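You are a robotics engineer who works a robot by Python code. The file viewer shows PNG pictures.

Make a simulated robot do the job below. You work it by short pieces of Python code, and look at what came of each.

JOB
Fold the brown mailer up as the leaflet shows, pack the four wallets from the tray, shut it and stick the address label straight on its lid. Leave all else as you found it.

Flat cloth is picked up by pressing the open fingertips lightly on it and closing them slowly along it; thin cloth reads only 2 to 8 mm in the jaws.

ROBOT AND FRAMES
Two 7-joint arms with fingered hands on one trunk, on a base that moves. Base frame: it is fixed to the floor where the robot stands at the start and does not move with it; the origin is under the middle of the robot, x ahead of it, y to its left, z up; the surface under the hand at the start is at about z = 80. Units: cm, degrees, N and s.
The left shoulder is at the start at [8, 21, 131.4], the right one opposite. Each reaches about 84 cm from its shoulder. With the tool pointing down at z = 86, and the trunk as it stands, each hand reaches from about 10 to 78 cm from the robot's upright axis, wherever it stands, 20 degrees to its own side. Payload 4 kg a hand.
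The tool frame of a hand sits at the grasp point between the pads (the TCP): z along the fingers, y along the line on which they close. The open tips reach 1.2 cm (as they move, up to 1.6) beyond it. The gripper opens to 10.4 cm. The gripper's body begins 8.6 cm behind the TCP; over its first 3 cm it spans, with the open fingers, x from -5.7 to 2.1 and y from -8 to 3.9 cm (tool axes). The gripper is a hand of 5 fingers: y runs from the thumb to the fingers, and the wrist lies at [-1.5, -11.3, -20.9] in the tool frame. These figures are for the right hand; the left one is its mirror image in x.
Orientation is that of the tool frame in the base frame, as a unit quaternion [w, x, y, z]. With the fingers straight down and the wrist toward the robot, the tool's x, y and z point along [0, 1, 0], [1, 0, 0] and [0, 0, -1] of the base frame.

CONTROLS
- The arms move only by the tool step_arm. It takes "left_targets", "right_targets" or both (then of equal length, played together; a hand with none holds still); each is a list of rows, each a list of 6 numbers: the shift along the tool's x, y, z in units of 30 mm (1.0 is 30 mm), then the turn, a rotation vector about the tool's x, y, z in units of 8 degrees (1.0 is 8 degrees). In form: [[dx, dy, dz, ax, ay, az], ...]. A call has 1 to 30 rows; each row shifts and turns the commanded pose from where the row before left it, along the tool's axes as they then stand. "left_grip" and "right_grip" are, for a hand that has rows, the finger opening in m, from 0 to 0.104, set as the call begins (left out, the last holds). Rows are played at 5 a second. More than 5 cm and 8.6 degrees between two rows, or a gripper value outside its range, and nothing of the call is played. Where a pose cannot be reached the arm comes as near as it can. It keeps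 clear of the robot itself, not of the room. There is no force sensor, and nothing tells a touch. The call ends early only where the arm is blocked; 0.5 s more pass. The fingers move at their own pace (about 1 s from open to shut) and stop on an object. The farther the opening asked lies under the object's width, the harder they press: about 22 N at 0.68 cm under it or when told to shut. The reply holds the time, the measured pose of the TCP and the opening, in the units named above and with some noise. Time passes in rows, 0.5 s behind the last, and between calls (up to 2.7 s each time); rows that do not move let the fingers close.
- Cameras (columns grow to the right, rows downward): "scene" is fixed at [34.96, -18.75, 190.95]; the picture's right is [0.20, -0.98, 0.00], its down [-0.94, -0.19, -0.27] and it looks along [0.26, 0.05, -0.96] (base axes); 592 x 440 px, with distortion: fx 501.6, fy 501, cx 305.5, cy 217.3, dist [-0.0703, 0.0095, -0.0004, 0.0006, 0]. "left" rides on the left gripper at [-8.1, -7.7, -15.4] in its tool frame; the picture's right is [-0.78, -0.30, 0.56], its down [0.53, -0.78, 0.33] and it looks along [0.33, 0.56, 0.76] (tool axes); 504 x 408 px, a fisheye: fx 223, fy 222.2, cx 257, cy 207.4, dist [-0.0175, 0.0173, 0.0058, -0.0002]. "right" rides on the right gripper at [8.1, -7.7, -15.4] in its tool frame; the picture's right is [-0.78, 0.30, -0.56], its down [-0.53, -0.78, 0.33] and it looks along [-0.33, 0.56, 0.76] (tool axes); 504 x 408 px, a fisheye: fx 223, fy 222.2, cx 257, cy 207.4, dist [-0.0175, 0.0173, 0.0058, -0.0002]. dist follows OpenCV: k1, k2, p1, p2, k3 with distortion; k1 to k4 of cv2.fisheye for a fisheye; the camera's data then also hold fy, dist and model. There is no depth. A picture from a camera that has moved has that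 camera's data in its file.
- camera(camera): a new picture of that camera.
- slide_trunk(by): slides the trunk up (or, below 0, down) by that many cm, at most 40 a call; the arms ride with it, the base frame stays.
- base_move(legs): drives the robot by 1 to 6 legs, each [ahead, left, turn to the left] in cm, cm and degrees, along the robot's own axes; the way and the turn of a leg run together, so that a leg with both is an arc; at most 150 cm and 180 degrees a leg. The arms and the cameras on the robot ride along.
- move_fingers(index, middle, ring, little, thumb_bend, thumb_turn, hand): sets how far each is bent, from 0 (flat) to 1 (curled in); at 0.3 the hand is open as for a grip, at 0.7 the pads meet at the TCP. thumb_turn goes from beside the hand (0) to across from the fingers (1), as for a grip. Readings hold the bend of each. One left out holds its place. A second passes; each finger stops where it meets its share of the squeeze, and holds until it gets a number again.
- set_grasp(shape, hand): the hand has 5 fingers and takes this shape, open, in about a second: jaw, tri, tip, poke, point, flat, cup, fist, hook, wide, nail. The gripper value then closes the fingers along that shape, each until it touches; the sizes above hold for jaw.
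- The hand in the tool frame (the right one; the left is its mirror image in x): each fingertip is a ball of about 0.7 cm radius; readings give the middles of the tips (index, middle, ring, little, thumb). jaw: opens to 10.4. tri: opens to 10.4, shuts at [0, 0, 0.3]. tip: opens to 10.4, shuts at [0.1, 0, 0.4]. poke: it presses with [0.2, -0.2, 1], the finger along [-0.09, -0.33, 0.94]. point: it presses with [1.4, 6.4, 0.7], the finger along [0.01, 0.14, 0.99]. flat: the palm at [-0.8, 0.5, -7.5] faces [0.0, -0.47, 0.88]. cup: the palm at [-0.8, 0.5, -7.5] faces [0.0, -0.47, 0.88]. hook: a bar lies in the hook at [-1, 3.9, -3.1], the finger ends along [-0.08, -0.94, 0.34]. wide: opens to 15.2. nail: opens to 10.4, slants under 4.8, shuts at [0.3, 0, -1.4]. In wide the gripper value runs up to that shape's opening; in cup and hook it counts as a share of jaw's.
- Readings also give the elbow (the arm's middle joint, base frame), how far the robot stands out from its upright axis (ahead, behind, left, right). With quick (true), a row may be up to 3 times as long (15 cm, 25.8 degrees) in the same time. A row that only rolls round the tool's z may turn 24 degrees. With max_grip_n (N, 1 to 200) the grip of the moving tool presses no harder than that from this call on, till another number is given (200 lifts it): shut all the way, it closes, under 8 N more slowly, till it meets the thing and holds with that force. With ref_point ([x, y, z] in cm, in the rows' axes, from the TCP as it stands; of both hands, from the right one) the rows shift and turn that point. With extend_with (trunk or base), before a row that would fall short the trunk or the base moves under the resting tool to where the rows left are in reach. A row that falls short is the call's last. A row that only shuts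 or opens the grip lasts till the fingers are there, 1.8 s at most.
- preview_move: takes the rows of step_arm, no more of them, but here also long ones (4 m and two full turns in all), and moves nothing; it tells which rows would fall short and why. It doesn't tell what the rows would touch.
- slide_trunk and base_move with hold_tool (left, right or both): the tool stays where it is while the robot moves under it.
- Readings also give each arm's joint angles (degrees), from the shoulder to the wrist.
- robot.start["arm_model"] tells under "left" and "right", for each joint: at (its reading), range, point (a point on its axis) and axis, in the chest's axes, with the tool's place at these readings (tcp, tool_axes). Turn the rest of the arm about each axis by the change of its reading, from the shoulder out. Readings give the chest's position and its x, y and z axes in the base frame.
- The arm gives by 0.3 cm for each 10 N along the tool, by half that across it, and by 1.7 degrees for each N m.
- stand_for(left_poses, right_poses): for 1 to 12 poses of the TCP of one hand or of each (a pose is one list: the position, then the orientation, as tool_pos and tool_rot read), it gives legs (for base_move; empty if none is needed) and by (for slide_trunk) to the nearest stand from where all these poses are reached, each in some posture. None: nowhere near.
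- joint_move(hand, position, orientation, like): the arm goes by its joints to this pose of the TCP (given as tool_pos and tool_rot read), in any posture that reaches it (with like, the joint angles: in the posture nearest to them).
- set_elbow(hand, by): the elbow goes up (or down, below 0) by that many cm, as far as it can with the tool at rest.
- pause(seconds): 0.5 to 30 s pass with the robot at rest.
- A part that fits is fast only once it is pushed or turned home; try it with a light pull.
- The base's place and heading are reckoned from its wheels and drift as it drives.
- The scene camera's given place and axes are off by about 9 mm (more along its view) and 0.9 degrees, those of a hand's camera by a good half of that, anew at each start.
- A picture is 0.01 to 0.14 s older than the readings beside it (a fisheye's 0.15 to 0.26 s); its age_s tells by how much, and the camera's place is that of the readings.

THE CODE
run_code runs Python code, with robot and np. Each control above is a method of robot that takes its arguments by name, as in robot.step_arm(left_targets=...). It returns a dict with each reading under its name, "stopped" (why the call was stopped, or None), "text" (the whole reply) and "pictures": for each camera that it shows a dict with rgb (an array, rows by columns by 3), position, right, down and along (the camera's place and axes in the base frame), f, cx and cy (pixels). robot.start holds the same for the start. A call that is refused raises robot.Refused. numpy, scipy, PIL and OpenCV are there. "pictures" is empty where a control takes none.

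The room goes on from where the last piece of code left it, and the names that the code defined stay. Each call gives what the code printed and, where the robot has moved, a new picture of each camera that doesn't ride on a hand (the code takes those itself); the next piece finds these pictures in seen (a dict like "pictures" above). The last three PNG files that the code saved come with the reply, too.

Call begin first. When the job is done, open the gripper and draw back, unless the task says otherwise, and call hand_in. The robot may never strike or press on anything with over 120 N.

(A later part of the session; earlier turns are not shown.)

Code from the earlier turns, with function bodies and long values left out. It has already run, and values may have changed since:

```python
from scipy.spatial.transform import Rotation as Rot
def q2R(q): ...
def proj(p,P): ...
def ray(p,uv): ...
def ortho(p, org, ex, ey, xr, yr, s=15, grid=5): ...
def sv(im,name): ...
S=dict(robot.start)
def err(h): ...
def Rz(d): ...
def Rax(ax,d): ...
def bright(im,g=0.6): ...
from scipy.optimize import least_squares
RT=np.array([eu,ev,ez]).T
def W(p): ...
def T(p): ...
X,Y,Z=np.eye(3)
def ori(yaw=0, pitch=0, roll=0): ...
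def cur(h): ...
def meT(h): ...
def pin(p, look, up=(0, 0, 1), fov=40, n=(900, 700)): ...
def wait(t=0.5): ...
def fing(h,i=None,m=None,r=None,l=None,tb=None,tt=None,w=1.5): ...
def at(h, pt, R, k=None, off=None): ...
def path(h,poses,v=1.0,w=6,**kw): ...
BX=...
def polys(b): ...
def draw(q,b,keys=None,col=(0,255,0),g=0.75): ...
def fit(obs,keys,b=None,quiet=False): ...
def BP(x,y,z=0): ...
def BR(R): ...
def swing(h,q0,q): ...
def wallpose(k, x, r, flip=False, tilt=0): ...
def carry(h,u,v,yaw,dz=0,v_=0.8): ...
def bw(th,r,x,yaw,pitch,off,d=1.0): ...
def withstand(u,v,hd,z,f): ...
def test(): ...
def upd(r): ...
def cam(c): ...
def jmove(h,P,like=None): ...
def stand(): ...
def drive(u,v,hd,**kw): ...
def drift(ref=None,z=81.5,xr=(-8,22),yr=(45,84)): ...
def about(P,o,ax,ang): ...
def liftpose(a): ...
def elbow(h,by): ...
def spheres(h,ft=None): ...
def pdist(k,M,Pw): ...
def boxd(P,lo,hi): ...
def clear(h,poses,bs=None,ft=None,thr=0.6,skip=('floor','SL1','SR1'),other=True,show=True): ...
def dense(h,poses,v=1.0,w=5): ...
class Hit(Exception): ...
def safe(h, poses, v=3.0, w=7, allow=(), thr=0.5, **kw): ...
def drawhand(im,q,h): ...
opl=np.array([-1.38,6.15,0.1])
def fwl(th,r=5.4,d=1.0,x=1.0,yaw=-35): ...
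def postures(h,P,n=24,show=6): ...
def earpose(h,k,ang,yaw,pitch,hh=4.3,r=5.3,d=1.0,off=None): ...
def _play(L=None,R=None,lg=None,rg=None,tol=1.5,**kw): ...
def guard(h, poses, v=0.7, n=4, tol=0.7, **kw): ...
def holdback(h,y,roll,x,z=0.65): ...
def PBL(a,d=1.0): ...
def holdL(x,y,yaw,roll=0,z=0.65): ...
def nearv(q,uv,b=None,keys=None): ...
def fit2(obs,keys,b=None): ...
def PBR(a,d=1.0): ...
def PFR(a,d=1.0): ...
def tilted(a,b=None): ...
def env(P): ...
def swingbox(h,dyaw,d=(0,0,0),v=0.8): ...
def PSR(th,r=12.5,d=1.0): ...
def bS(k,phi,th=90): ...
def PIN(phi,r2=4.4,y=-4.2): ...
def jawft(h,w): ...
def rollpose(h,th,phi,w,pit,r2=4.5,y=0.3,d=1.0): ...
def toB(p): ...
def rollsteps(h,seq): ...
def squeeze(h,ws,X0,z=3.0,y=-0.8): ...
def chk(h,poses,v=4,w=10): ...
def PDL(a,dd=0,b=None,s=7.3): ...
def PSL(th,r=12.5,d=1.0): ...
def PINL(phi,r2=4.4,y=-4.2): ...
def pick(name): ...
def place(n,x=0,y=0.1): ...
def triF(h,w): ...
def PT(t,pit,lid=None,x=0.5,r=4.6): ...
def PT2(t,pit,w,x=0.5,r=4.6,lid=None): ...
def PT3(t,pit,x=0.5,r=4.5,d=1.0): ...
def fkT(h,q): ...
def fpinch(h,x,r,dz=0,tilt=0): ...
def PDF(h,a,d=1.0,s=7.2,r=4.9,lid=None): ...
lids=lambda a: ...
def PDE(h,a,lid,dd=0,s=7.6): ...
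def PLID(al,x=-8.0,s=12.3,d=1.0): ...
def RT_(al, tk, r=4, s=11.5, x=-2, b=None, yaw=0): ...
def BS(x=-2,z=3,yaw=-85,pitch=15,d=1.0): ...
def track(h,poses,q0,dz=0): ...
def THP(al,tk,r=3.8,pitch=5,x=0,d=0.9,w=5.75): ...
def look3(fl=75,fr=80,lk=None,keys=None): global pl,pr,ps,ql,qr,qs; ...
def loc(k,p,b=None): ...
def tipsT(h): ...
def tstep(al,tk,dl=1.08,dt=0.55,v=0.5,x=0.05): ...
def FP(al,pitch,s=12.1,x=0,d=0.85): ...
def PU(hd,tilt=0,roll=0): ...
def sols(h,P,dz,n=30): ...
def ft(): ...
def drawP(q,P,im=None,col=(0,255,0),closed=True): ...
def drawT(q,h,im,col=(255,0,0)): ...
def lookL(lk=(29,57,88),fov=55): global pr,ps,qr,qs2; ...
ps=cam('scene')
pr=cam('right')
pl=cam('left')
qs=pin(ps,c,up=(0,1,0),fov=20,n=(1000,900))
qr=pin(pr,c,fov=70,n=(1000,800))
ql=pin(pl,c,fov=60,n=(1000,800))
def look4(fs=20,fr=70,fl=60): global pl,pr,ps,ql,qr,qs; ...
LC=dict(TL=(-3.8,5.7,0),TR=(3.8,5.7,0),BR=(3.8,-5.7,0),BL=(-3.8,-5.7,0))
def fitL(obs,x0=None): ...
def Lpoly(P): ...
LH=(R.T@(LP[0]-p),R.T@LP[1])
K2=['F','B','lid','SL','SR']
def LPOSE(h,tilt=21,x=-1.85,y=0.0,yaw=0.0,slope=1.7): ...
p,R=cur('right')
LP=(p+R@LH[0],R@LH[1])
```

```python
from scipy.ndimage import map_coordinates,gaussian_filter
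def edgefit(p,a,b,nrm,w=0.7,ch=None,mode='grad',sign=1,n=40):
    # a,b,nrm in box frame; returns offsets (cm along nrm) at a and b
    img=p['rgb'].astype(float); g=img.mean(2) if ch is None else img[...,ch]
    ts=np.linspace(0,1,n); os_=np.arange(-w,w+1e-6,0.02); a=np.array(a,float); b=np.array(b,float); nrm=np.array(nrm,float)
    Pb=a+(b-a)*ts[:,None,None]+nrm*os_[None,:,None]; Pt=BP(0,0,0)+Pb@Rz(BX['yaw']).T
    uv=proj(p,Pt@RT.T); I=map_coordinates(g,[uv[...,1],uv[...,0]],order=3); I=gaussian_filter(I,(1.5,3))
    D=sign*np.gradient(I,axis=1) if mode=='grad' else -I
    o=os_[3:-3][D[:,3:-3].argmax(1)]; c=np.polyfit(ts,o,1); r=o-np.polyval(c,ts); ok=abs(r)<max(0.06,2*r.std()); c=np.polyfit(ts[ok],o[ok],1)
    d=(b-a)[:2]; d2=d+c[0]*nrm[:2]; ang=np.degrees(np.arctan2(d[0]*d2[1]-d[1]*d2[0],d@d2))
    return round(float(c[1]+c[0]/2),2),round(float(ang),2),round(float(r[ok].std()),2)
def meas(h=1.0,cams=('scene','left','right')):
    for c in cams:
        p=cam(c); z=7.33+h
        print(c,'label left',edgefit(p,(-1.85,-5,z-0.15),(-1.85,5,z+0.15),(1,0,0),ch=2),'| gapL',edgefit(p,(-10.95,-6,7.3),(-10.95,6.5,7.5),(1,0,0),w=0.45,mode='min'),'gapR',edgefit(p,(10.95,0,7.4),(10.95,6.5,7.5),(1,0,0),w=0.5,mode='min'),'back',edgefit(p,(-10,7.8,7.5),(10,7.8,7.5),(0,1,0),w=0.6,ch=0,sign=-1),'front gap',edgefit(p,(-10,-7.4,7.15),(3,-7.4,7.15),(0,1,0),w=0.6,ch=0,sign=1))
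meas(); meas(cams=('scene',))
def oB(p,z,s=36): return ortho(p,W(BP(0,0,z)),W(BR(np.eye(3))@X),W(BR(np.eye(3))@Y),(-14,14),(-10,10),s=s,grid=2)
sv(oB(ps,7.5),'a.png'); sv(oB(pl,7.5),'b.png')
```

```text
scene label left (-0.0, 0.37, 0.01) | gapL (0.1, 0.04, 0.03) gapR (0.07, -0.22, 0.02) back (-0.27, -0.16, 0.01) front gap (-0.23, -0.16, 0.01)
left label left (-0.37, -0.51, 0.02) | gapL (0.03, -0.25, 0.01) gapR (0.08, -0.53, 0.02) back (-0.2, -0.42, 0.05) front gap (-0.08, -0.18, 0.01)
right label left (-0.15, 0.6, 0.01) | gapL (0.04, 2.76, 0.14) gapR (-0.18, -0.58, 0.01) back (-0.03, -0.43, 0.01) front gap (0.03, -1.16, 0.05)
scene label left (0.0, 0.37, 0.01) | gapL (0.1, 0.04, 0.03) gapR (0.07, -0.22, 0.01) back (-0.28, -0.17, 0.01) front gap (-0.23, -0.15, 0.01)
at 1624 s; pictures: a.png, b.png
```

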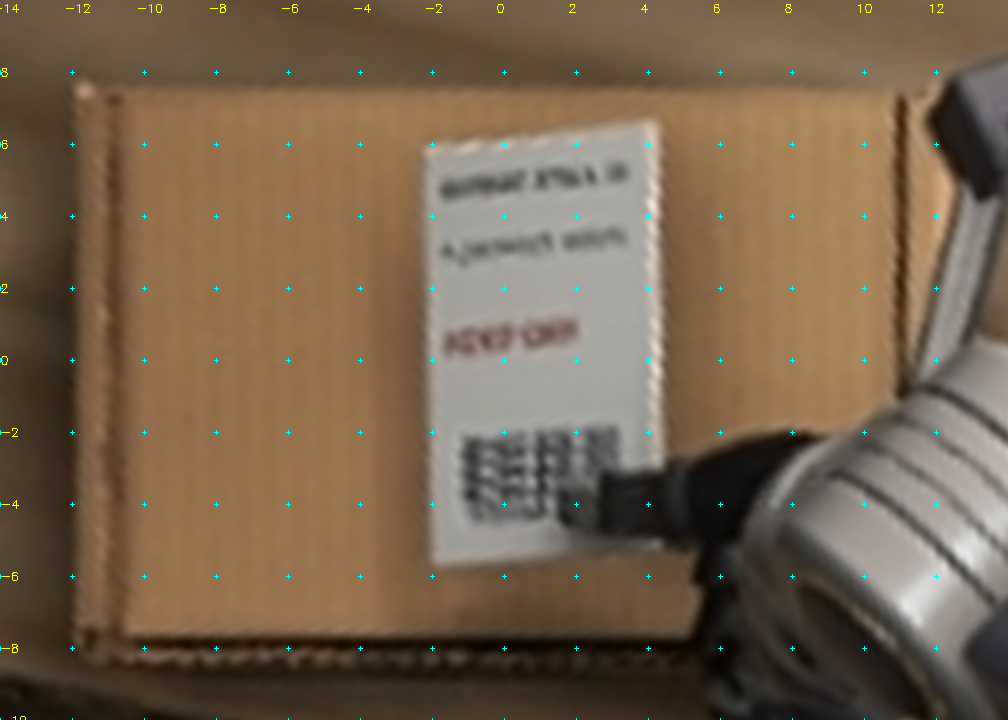

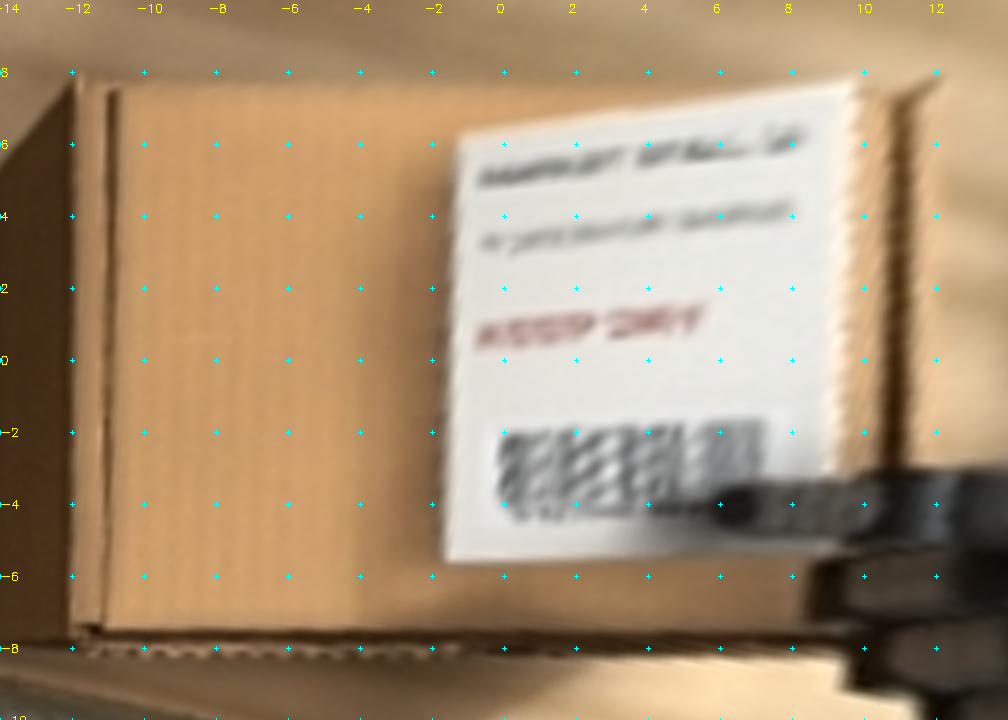

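```python
TL_=24
def LPS(h): return LPOSE(h,TL_,x=-1.77,y=0.05,yaw=-0.3,slope=1.3)
path('right',[LPS(1.0)],v=0.3,w=1)
print(S['left_fingertips'])
def PIN(x,y,z,yaw=-72,pitch=6): return at('left',BP(x,y,z),BR(ori(yaw,pitch)),off=opl)
way=[PIN(-6,0,16),PIN(-1.4,-0.5,11.5)]
chk('left',way+[PIN(-1.3,-0.5,8.2)]); clear('left',[PIN(-1.3,-0.5,8.25)],thr=2.5)
safe('left',way,v=1.5,thr=1.0); wait(0.6); print(S['left_joint angles'],err('left'),toB(tipsT('left')[0]))
def show4():
    global LP
    look4(); p,R=cur('right'); LP=(p+R@LH[0],R@LH[1])
    for q,n in ((qs,'a'),(qr,'b'),(ql,'c')): sv(drawT(q,'left',drawP(q,Lpoly(LP),bright(q['rgb'],0.9).copy(),col=(255,0,0)),(0,255,255)),n+'.png')
show4()
```

```text
Traceback (most recent call last):
  File "code37", line 13, in play
    _play(l,r,**kw)
    ~~~~~^^^^^^^^^^
  File "code88", line 14, in _play
    bad=[h for h in hs if np.linalg.norm(err(h)[0])>tol or np.linalg.norm(err(h)[1])>6]
                                         ~~~^^^
  File "code3", line 43, in err
    p,R=meas(h); return np.round(p-CMD[h][0],2),np.round(np.degrees(Rot.from_matrix(R@CMD[h][1].T).as_rotvec()),1)
        ~~~~^^^
  File "code229", line 14, in meas
    p=cam(c); z=7.33+h
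                ~~~~^~
TypeError: unsupported operand type(s) for +: 'float' and 'str'
at 1625 s; pictures: scene
```

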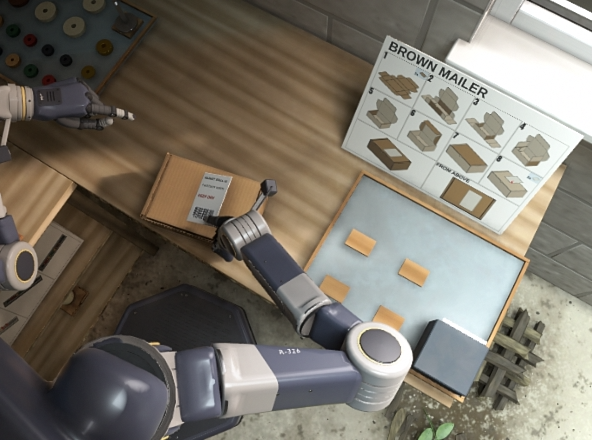

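```python
measL=meas
def meas(h): return np.array(S[h+'_tool_pos']),q2R(S[h+'_tool_rot'])
print(err('right'),err('left'),np.round(cur('right')[0]-LPS(1.0)[0],2),S['left_fingertips'])
def PIN(x,y,z,yaw=-72,pitch=6): return at('left',BP(x,y,z),BR(ori(yaw,pitch)),off=opl)
way=[PIN(-6,0,16),PIN(-1.4,-0.5,11.5)]
chk('left',way+[PIN(-1.3,-0.5,8.2)]); clear('left',[PIN(-1.3,-0.5,8.25)],thr=2.5)
safe('left',way,v=1.5,thr=1.0); wait(0.6); print(S['left_joint angles'],err('left'),toB(tipsT('left')[0]))
def show4():
    global LP
    look4(); p,R=cur('right'); LP=(p+R@LH[0],R@LH[1])
    for q,n in ((qs,'a'),(qr,'b'),(ql,'c')): sv(drawT(q,'left',drawP(q,Lpoly(LP),bright(q['rgb'],0.9).copy(),col=(255,0,0)),(0,255,255)),n+'.png')
show4()
```

```text
(array([-0.12, -0.09, -0.04]), array([-0.1,  0.1,  0.4])) (array([-0.01, -0.  , -0.07]), array([-0. ,  0.1,  0.1])) [ 0. -0.  0.] [[-1.29, 6.26, -0.02], [1.04, -0.67, -5.75], [2.51, -1.01, -6.35], [3.76, -0.9, -6.68], [-1.86, 3.09, -2.68]]
left min [-14.   0.   5.  96.  36. -95. -61.   0.] max [ -0.2   8.7  18.5 109.5  48.1 -73.4 -57.5   0. ]
clear left lid/idx2 0.2@0; lid/mid1 2.4@0; lid/thumb2 2.5@0
[-13.4, 1.2, 4.9, 101.5, 36.3, -79.1, -57.6] (array([-0.  ,  0.09, -0.13]), array([-0. ,  0.3,  0.2])) [-1.42886126 -0.37691326 11.50682444]
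at 1629 s; pictures: scene, a.png, b.png, c.png
```

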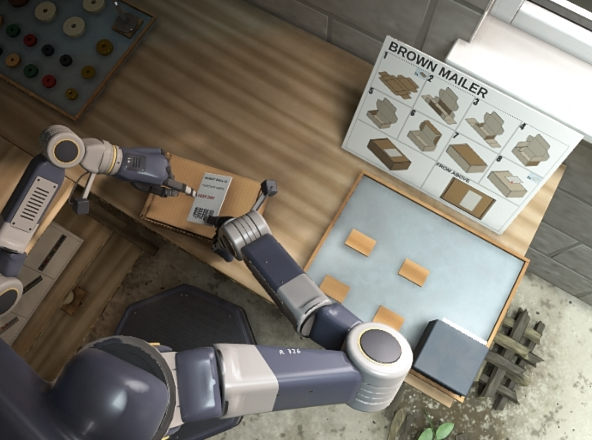

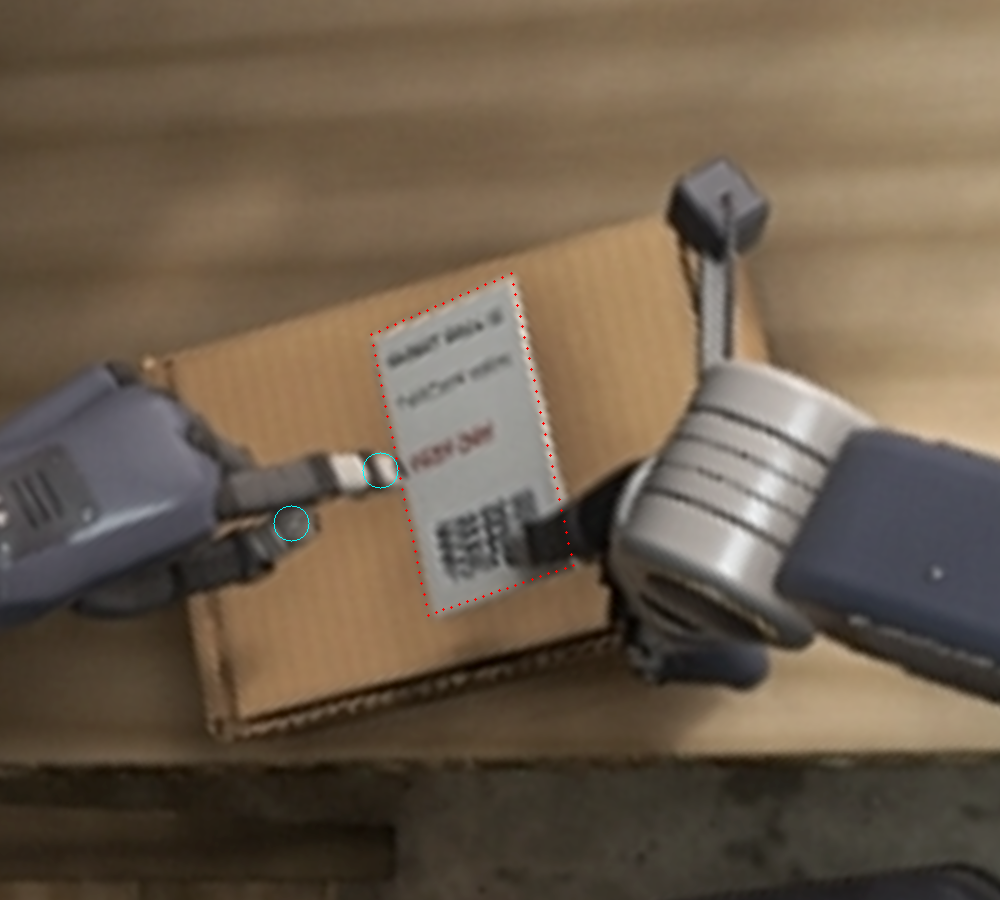

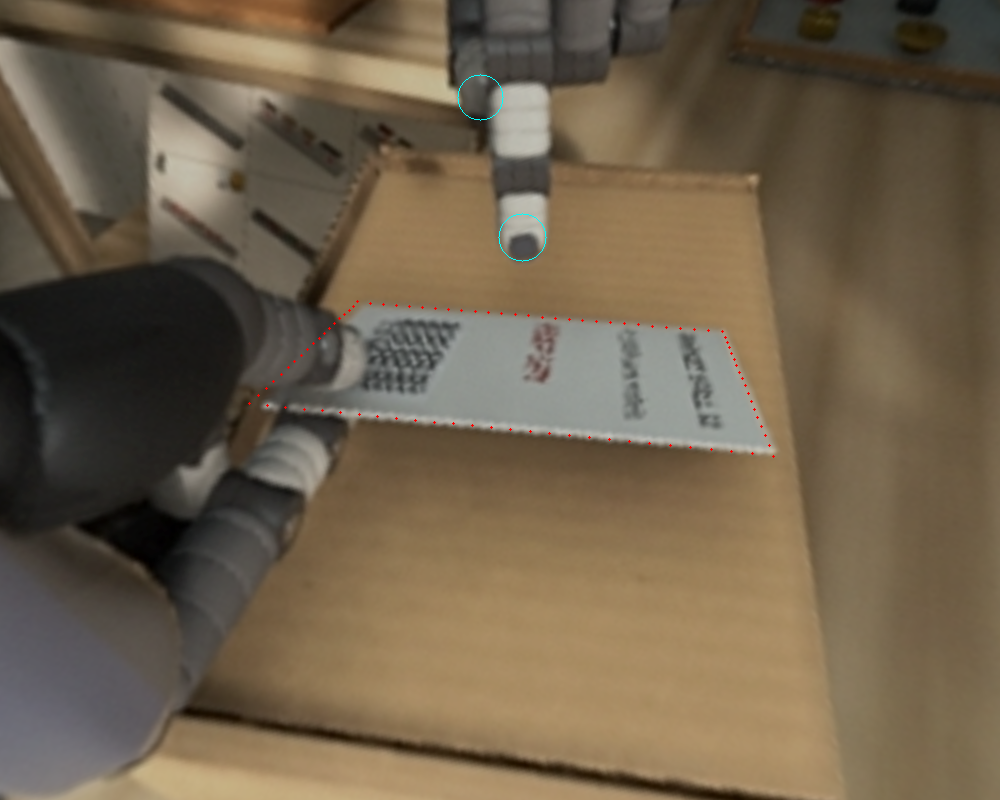

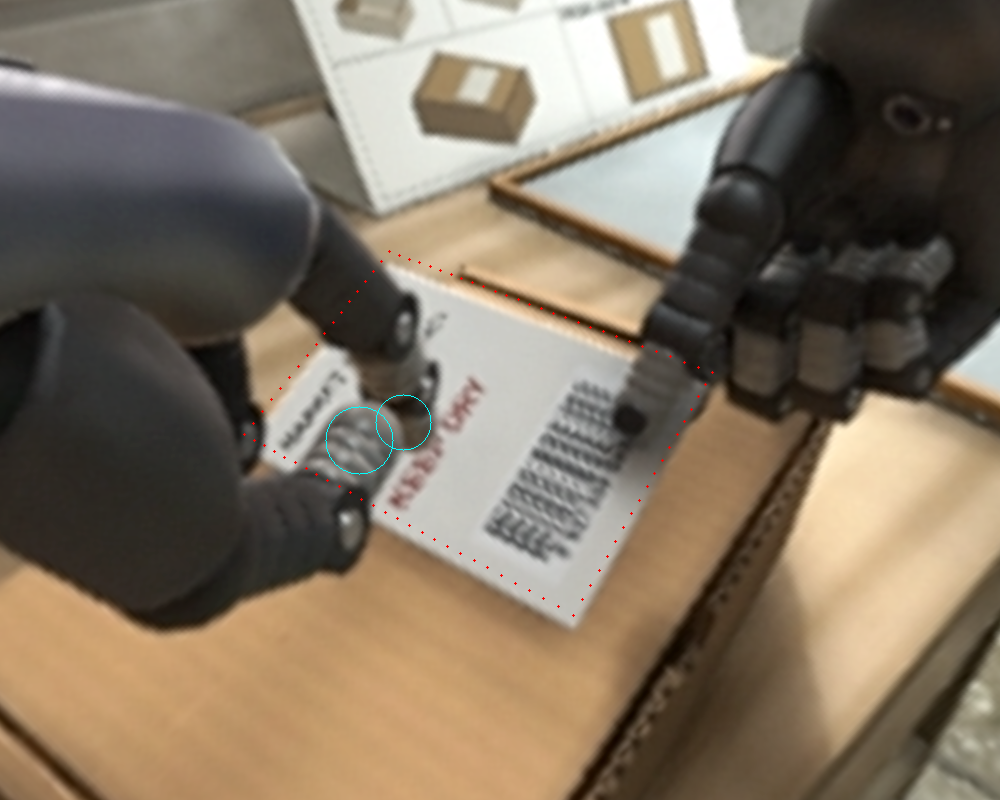

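```python
def edgeH(h):
    p=cam('right'); pp,RR=meT('right'); Lp=(pp+RR@LH[0],RR@LH[1]); a=toB(Lp[0]+Lp[1]@[-3.8,-4.5,0]); b=toB(Lp[0]+Lp[1]@[-3.8,5,0])
    return edgefit(p,a,b,(0,0,1),w=0.7,ch=2,sign=-1),a[2].round(2),b[2].round(2)
print(1.0,edgeH(1.0))
for h in (0.5,0.2,0.0,-0.15):
    path('right',[LPS(h)],v=0.15); wait(0.5); print(h,edgeH(h),err('right')[0],np.array(S['right_fingertips'])[[0,4]].tolist())
show4()
```

```text
1.0 ((0.11, 0.0, 0.01), np.float64(8.18), np.float64(8.39))
0.5 ((0.28, 0.0, 0.01), np.float64(7.59), np.float64(7.8)) [-0.24 -0.2  -0.14] [[0.21, 0.32, 0.44], [0.12, -0.6, 0.34]]
0.2 ((0.3, 0.0, 0.01), np.float64(7.35), np.float64(7.56)) [-0.15 -0.19 -0.08] [[0.21, 0.32, 0.44], [0.12, -0.6, 0.34]]
0.0 ((0.47, 0.0, 0.01), np.float64(7.18), np.float64(7.4)) [-0.2  -0.08 -0.06] [[0.21, 0.32, 0.44], [0.12, -0.6, 0.34]]
-0.15 ((0.54, 0.0, 0.01), np.float64(7.07), np.float64(7.28)) [-0.09 -0.06 -0.04] [[0.21, 0.32, 0.44], [0.11, -0.72, 0.33]]
at 1634 s; pictures: scene, a.png, b.png, c.png
```

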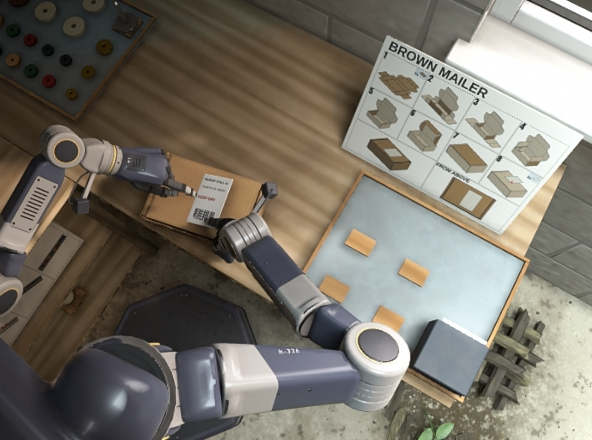

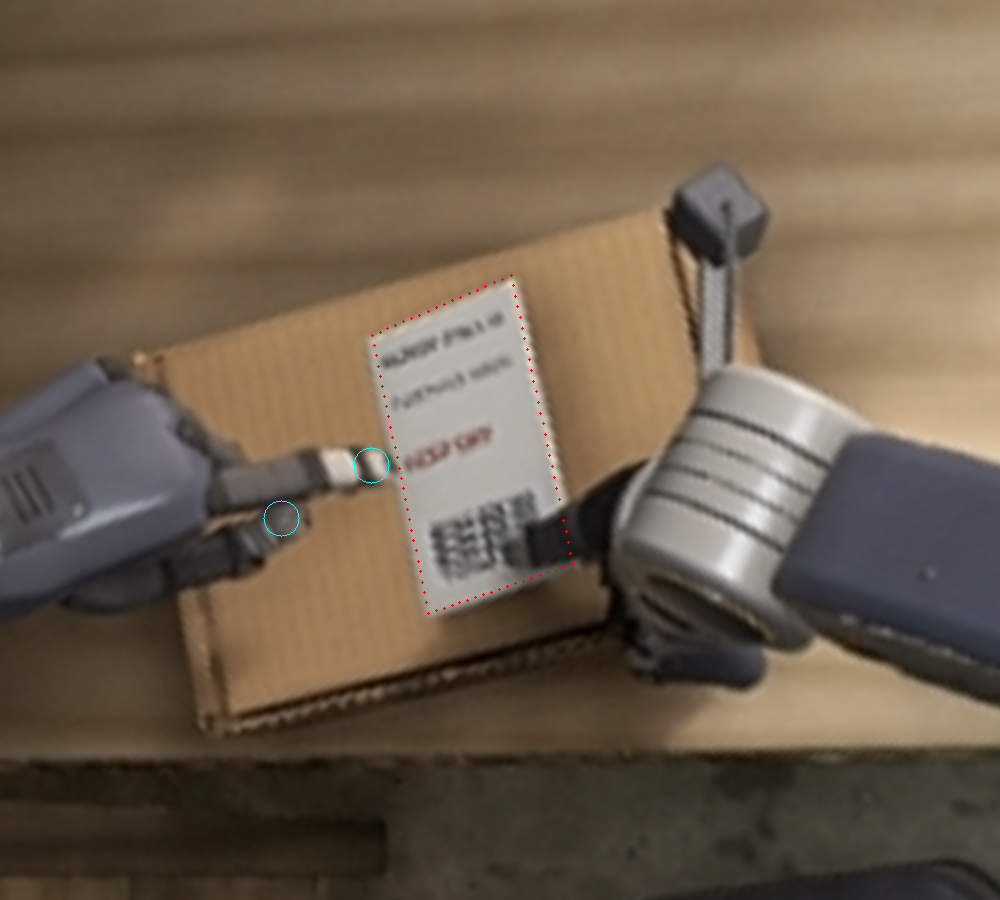

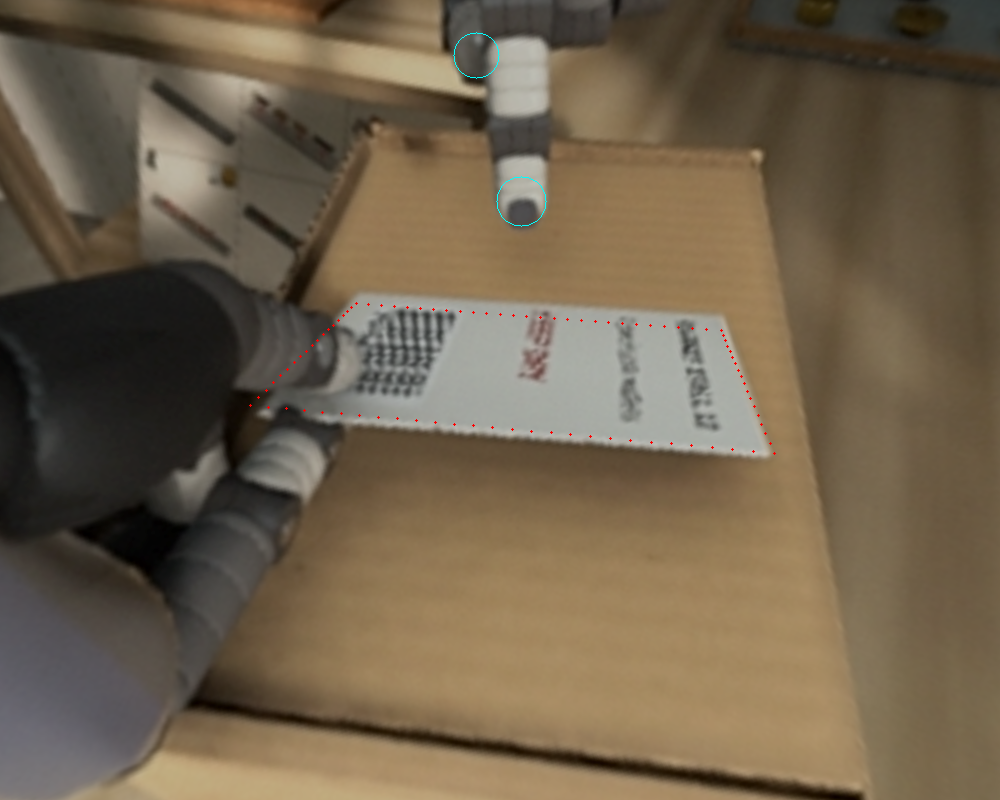

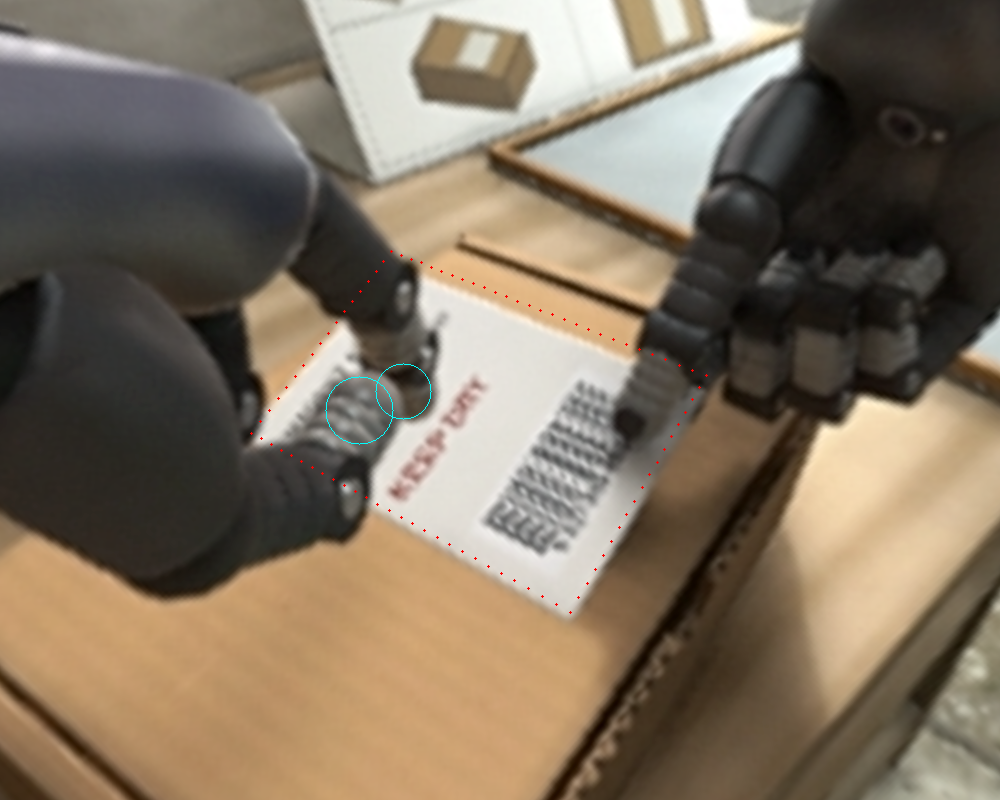

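```python
def relL(z=7.4):
    p=cam('scene'); a=edgefit(p,(-1.85,-5.2,z-0.15),(-1.85,-1.8,z-0.05),(1,0,0),ch=2); b=edgefit(p,(-1.85,1.5,z+0.04),(-1.85,5.2,z+0.15),(1,0,0),ch=2)
    print('left edge',a,b,'angle %.2f'%np.degrees(-(b[0]-a[0])/6.85),'gapR',edgefit(p,(10.95,0,7.4),(10.95,4,7.5),(1,0,0),w=0.5,mode='min'),'back',edgefit(p,(-10,7.8,7.5),(9,7.8,7.5),(0,1,0),w=0.6,ch=0,sign=-1),'front',edgefit(p,(-10,-7.4,7.15),(3,-7.4,7.15),(0,1,0),w=0.6,ch=0,sign=1)); return p
p=relL(); sv(oB(p,7.4),'a.png')
```

```text
left edge (-0.02, -0.38, 0.01) (-0.06, 0.45, 0.01) angle 0.33 gapR (0.06, -2.52, 0.03) back (-0.27, -0.15, 0.01) front (-0.23, -0.14, 0.01)
at 1634 s; pictures: a.png
```

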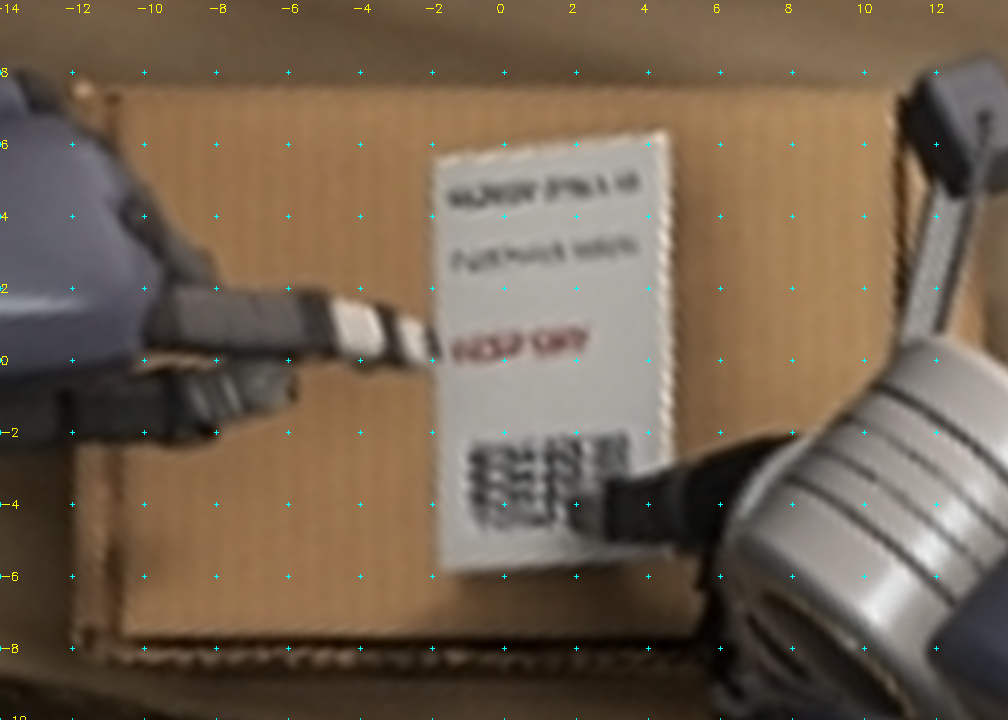

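```python
path('left',[PIN(-1.3,-0.6,9.2)],v=0.6)
for z in (8.6,8.35,8.15):
    path('left',[PIN(-1.3,-0.6,z)],v=0.12); wait(0.5); print(z,toB(tipsT('left')[0]).round(2),S['left_fingertips'][0],err('left')[0],edgeH(0))
show4()
```

```text
8.6 [-1.27 -0.28  8.71] [-1.29, 6.26, -0.02] [ 0.18  0.01 -0.03] ((0.54, 0.0, 0.01), np.float64(7.07), np.float64(7.28))
8.35 [-1.24 -0.45  8.56] [-1.29, 6.26, -0.02] [ 0.01 -0.    0.07] ((0.54, 0.0, 0.02), np.float64(7.07), np.float64(7.28))
8.15 [-1.33 -0.46  8.3 ] [-1.29, 6.32, 0.01] [-0.01  0.15  0.04] ((0.56, 0.0, 0.02), np.float64(7.04), np.float64(7.27))
at 1640 s; pictures: scene, a.png, b.png, c.png
```

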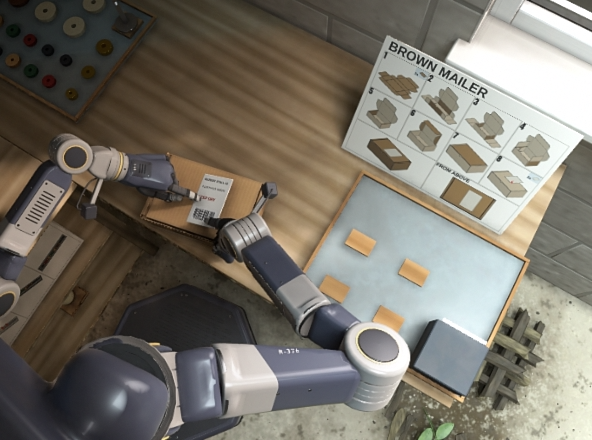

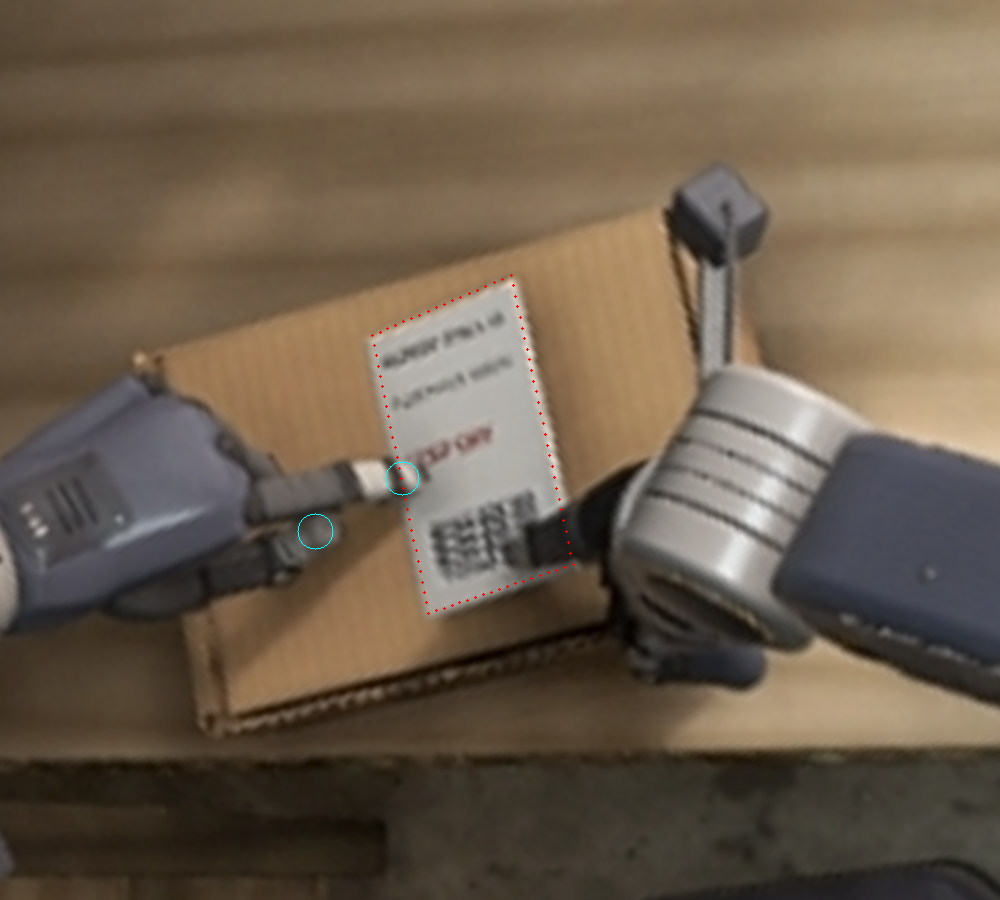

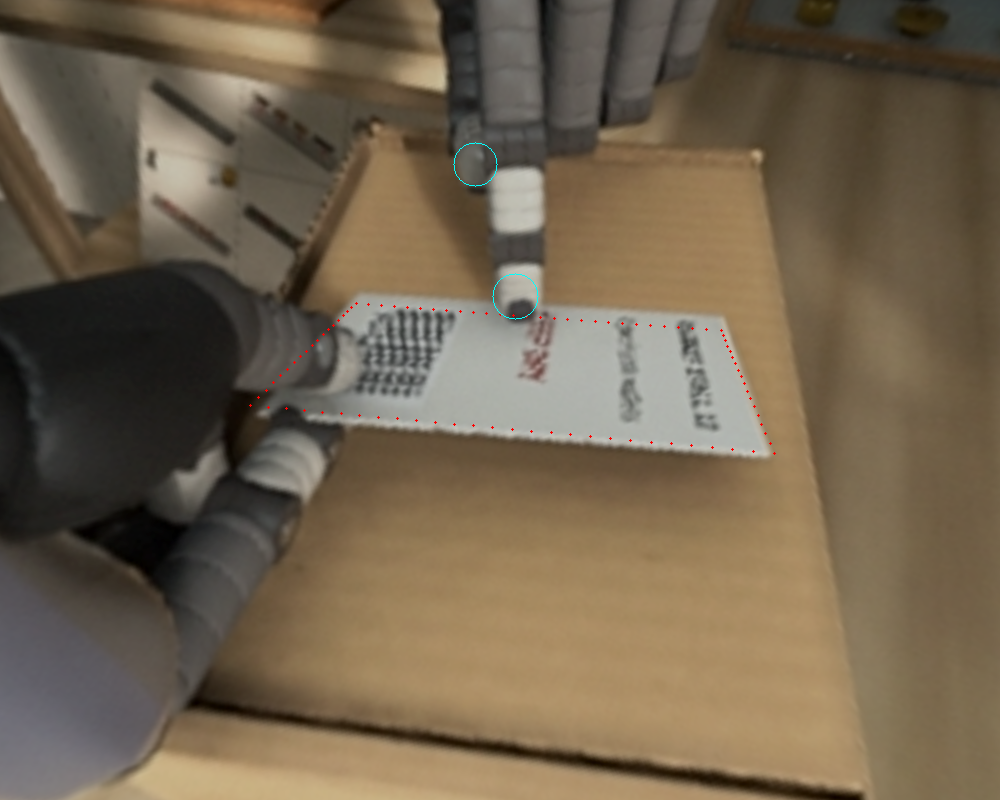

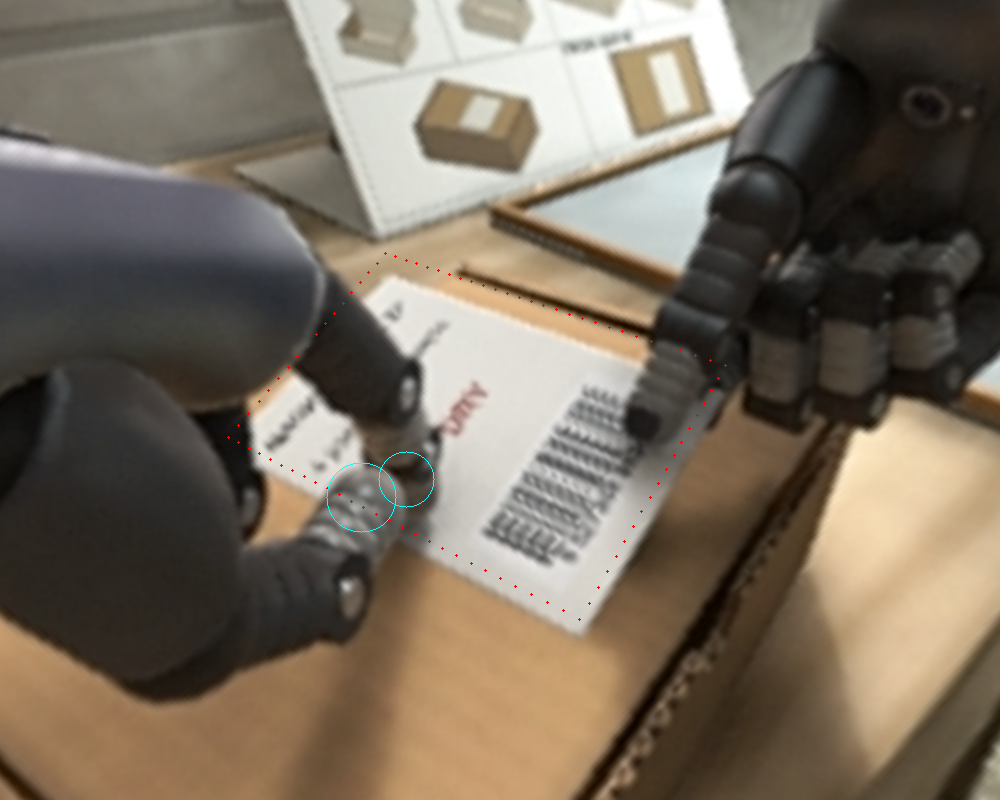

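```python
path('left',[PIN(-1.28,-0.6,7.98)],v=0.1); wait(0.5); print(toB(tipsT('left')[0]).round(2),S['left_fingertips'][0],err('left')[0],edgeH(0),S['right_bend'])
print(fing('right',tb=0.55,w=1.2)[[0,4]],S['right_bend'],edgeH(0)); show4(); relL();
```

```text
[-1.19 -0.51  8.29] [-1.41, 6.36, -0.08] [0.04 0.08 0.04] ((0.56, 0.0, 0.04), np.float64(7.02), np.float64(7.25)) [0.68, 1.0, 1.0, 1.0, 0.7, 1.0]
[[ 0.15  0.52  0.43]
 [-0.18 -2.7   0.36]] [0.68, 1.0, 1.0, 1.0, 0.58, 1.0] ((0.5, 0.0, 0.02), np.float64(7.03), np.float64(7.26))
left edge (-0.0, -0.48, 0.02) (-0.03, 0.41, 0.01) angle 0.25 gapR (0.06, -2.75, 0.04) back (-0.27, -0.13, 0.01) front (-0.23, -0.12, 0.01)
at 1644 s; pictures: scene, a.png, b.png, c.png
```

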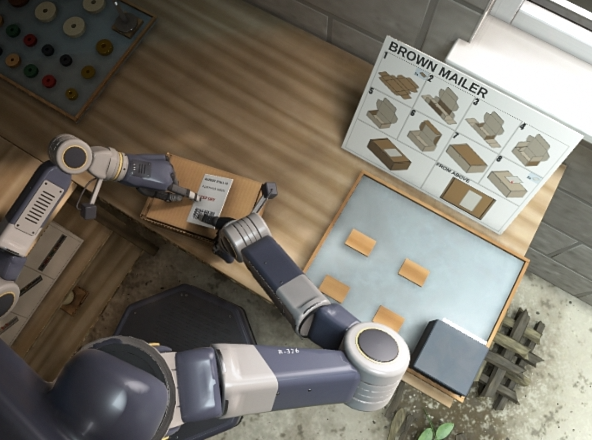

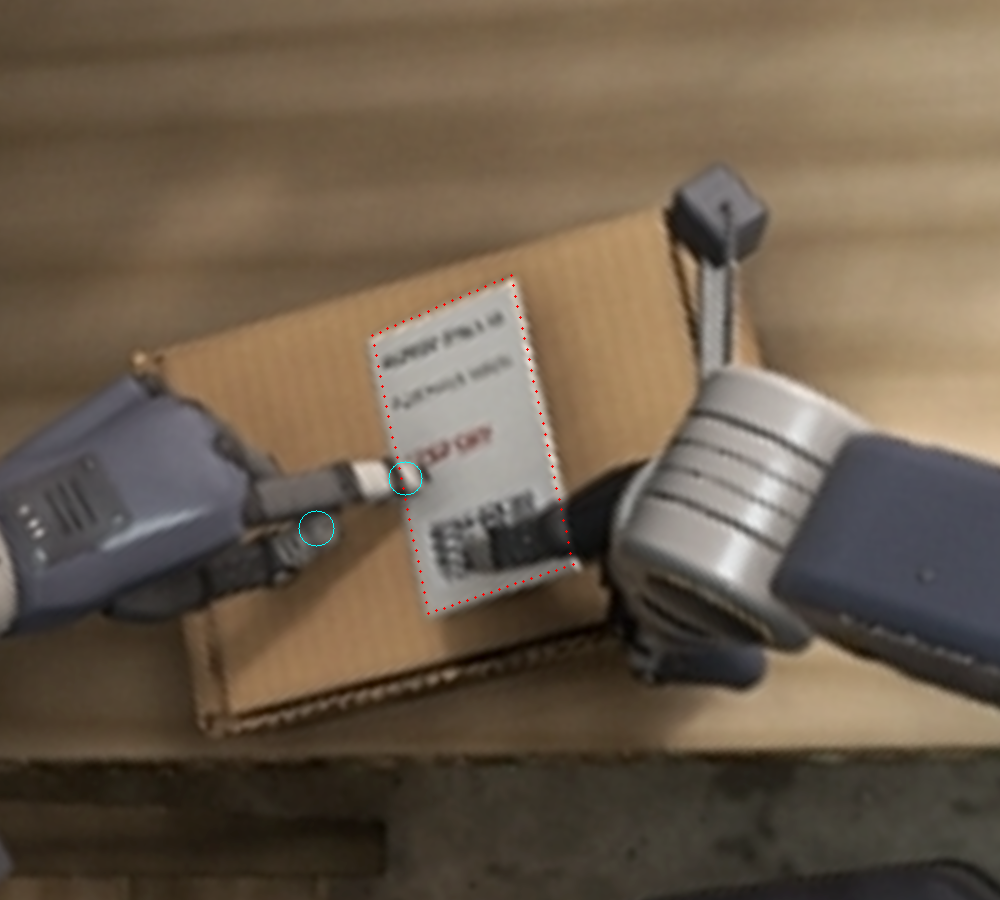

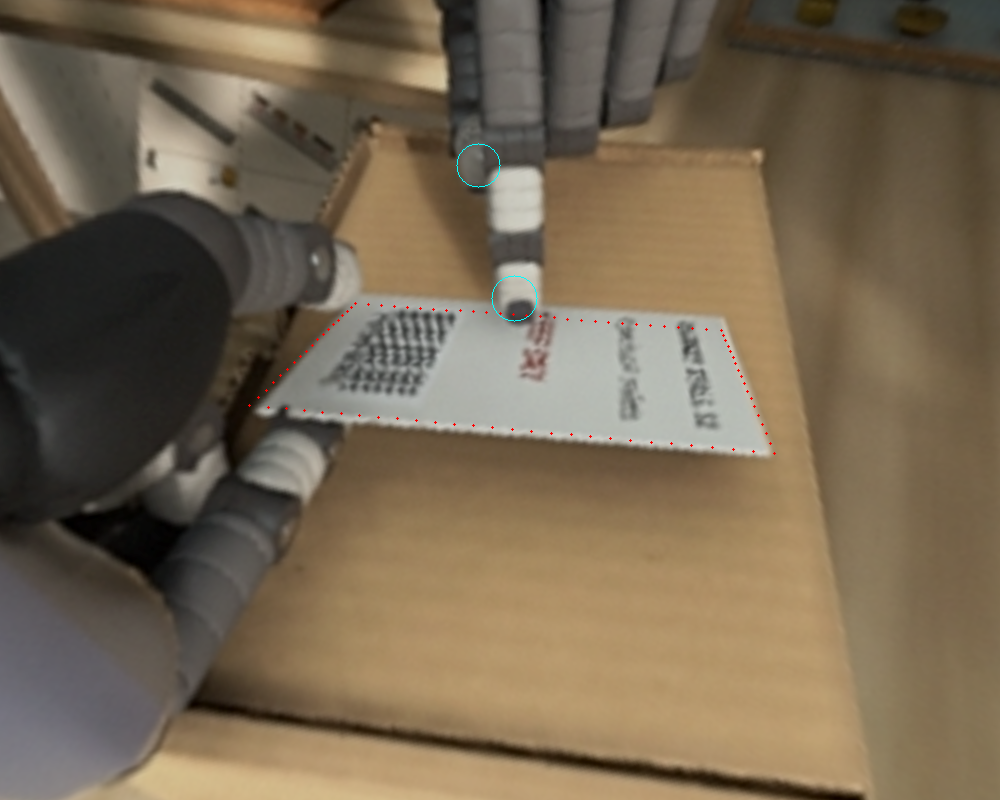

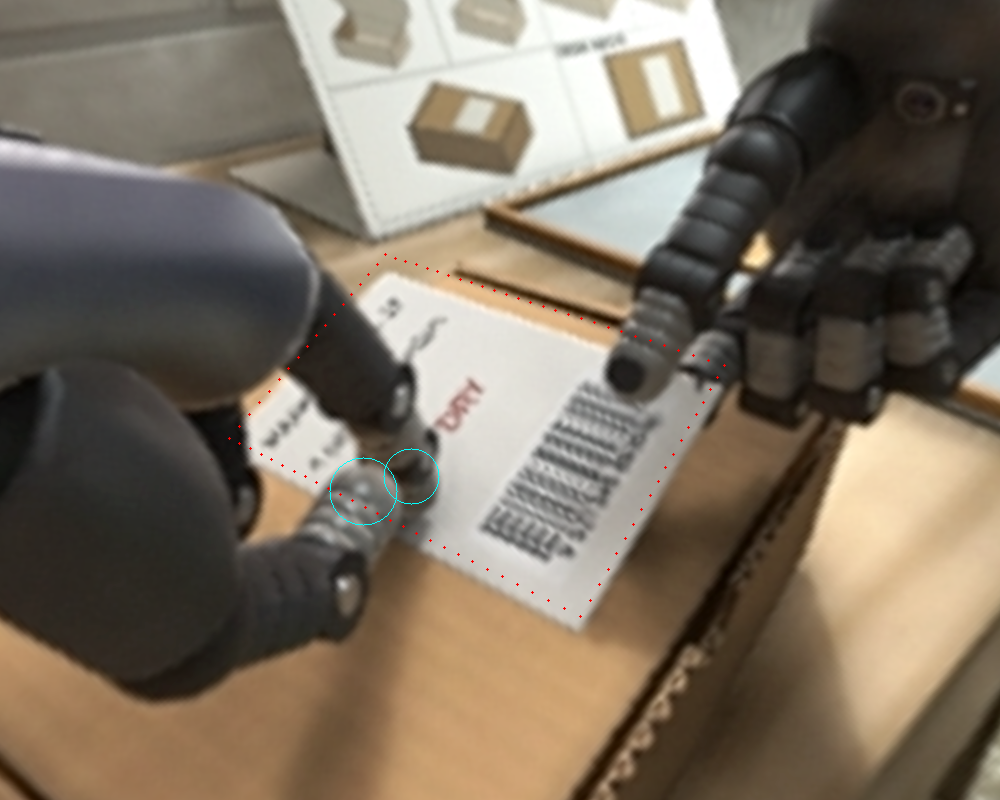

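```python
P0=cur('right'); yb=BR(np.eye(3))@Y; xb=BR(np.eye(3))@X
path('right',[(P0[0]-yb*0.7,P0[1])],v=0.25); wait(0.5); relL(); show4(); print(S['left_fingertips'][0],err('left')[0],err('right')[0])
```

```text
left edge (0.0, -0.51, 0.01) (-0.02, 0.27, 0.02) angle 0.17 gapR (0.08, -0.77, 0.02) back (-0.27, -0.14, 0.01) front (-0.22, -0.13, 0.01)
[-1.37, 6.2, 0.02] [0.11 0.02 0.2 ] [-0.1  -0.12  0.09]
at 1645 s; pictures: scene, a.png, b.png, c.png
```

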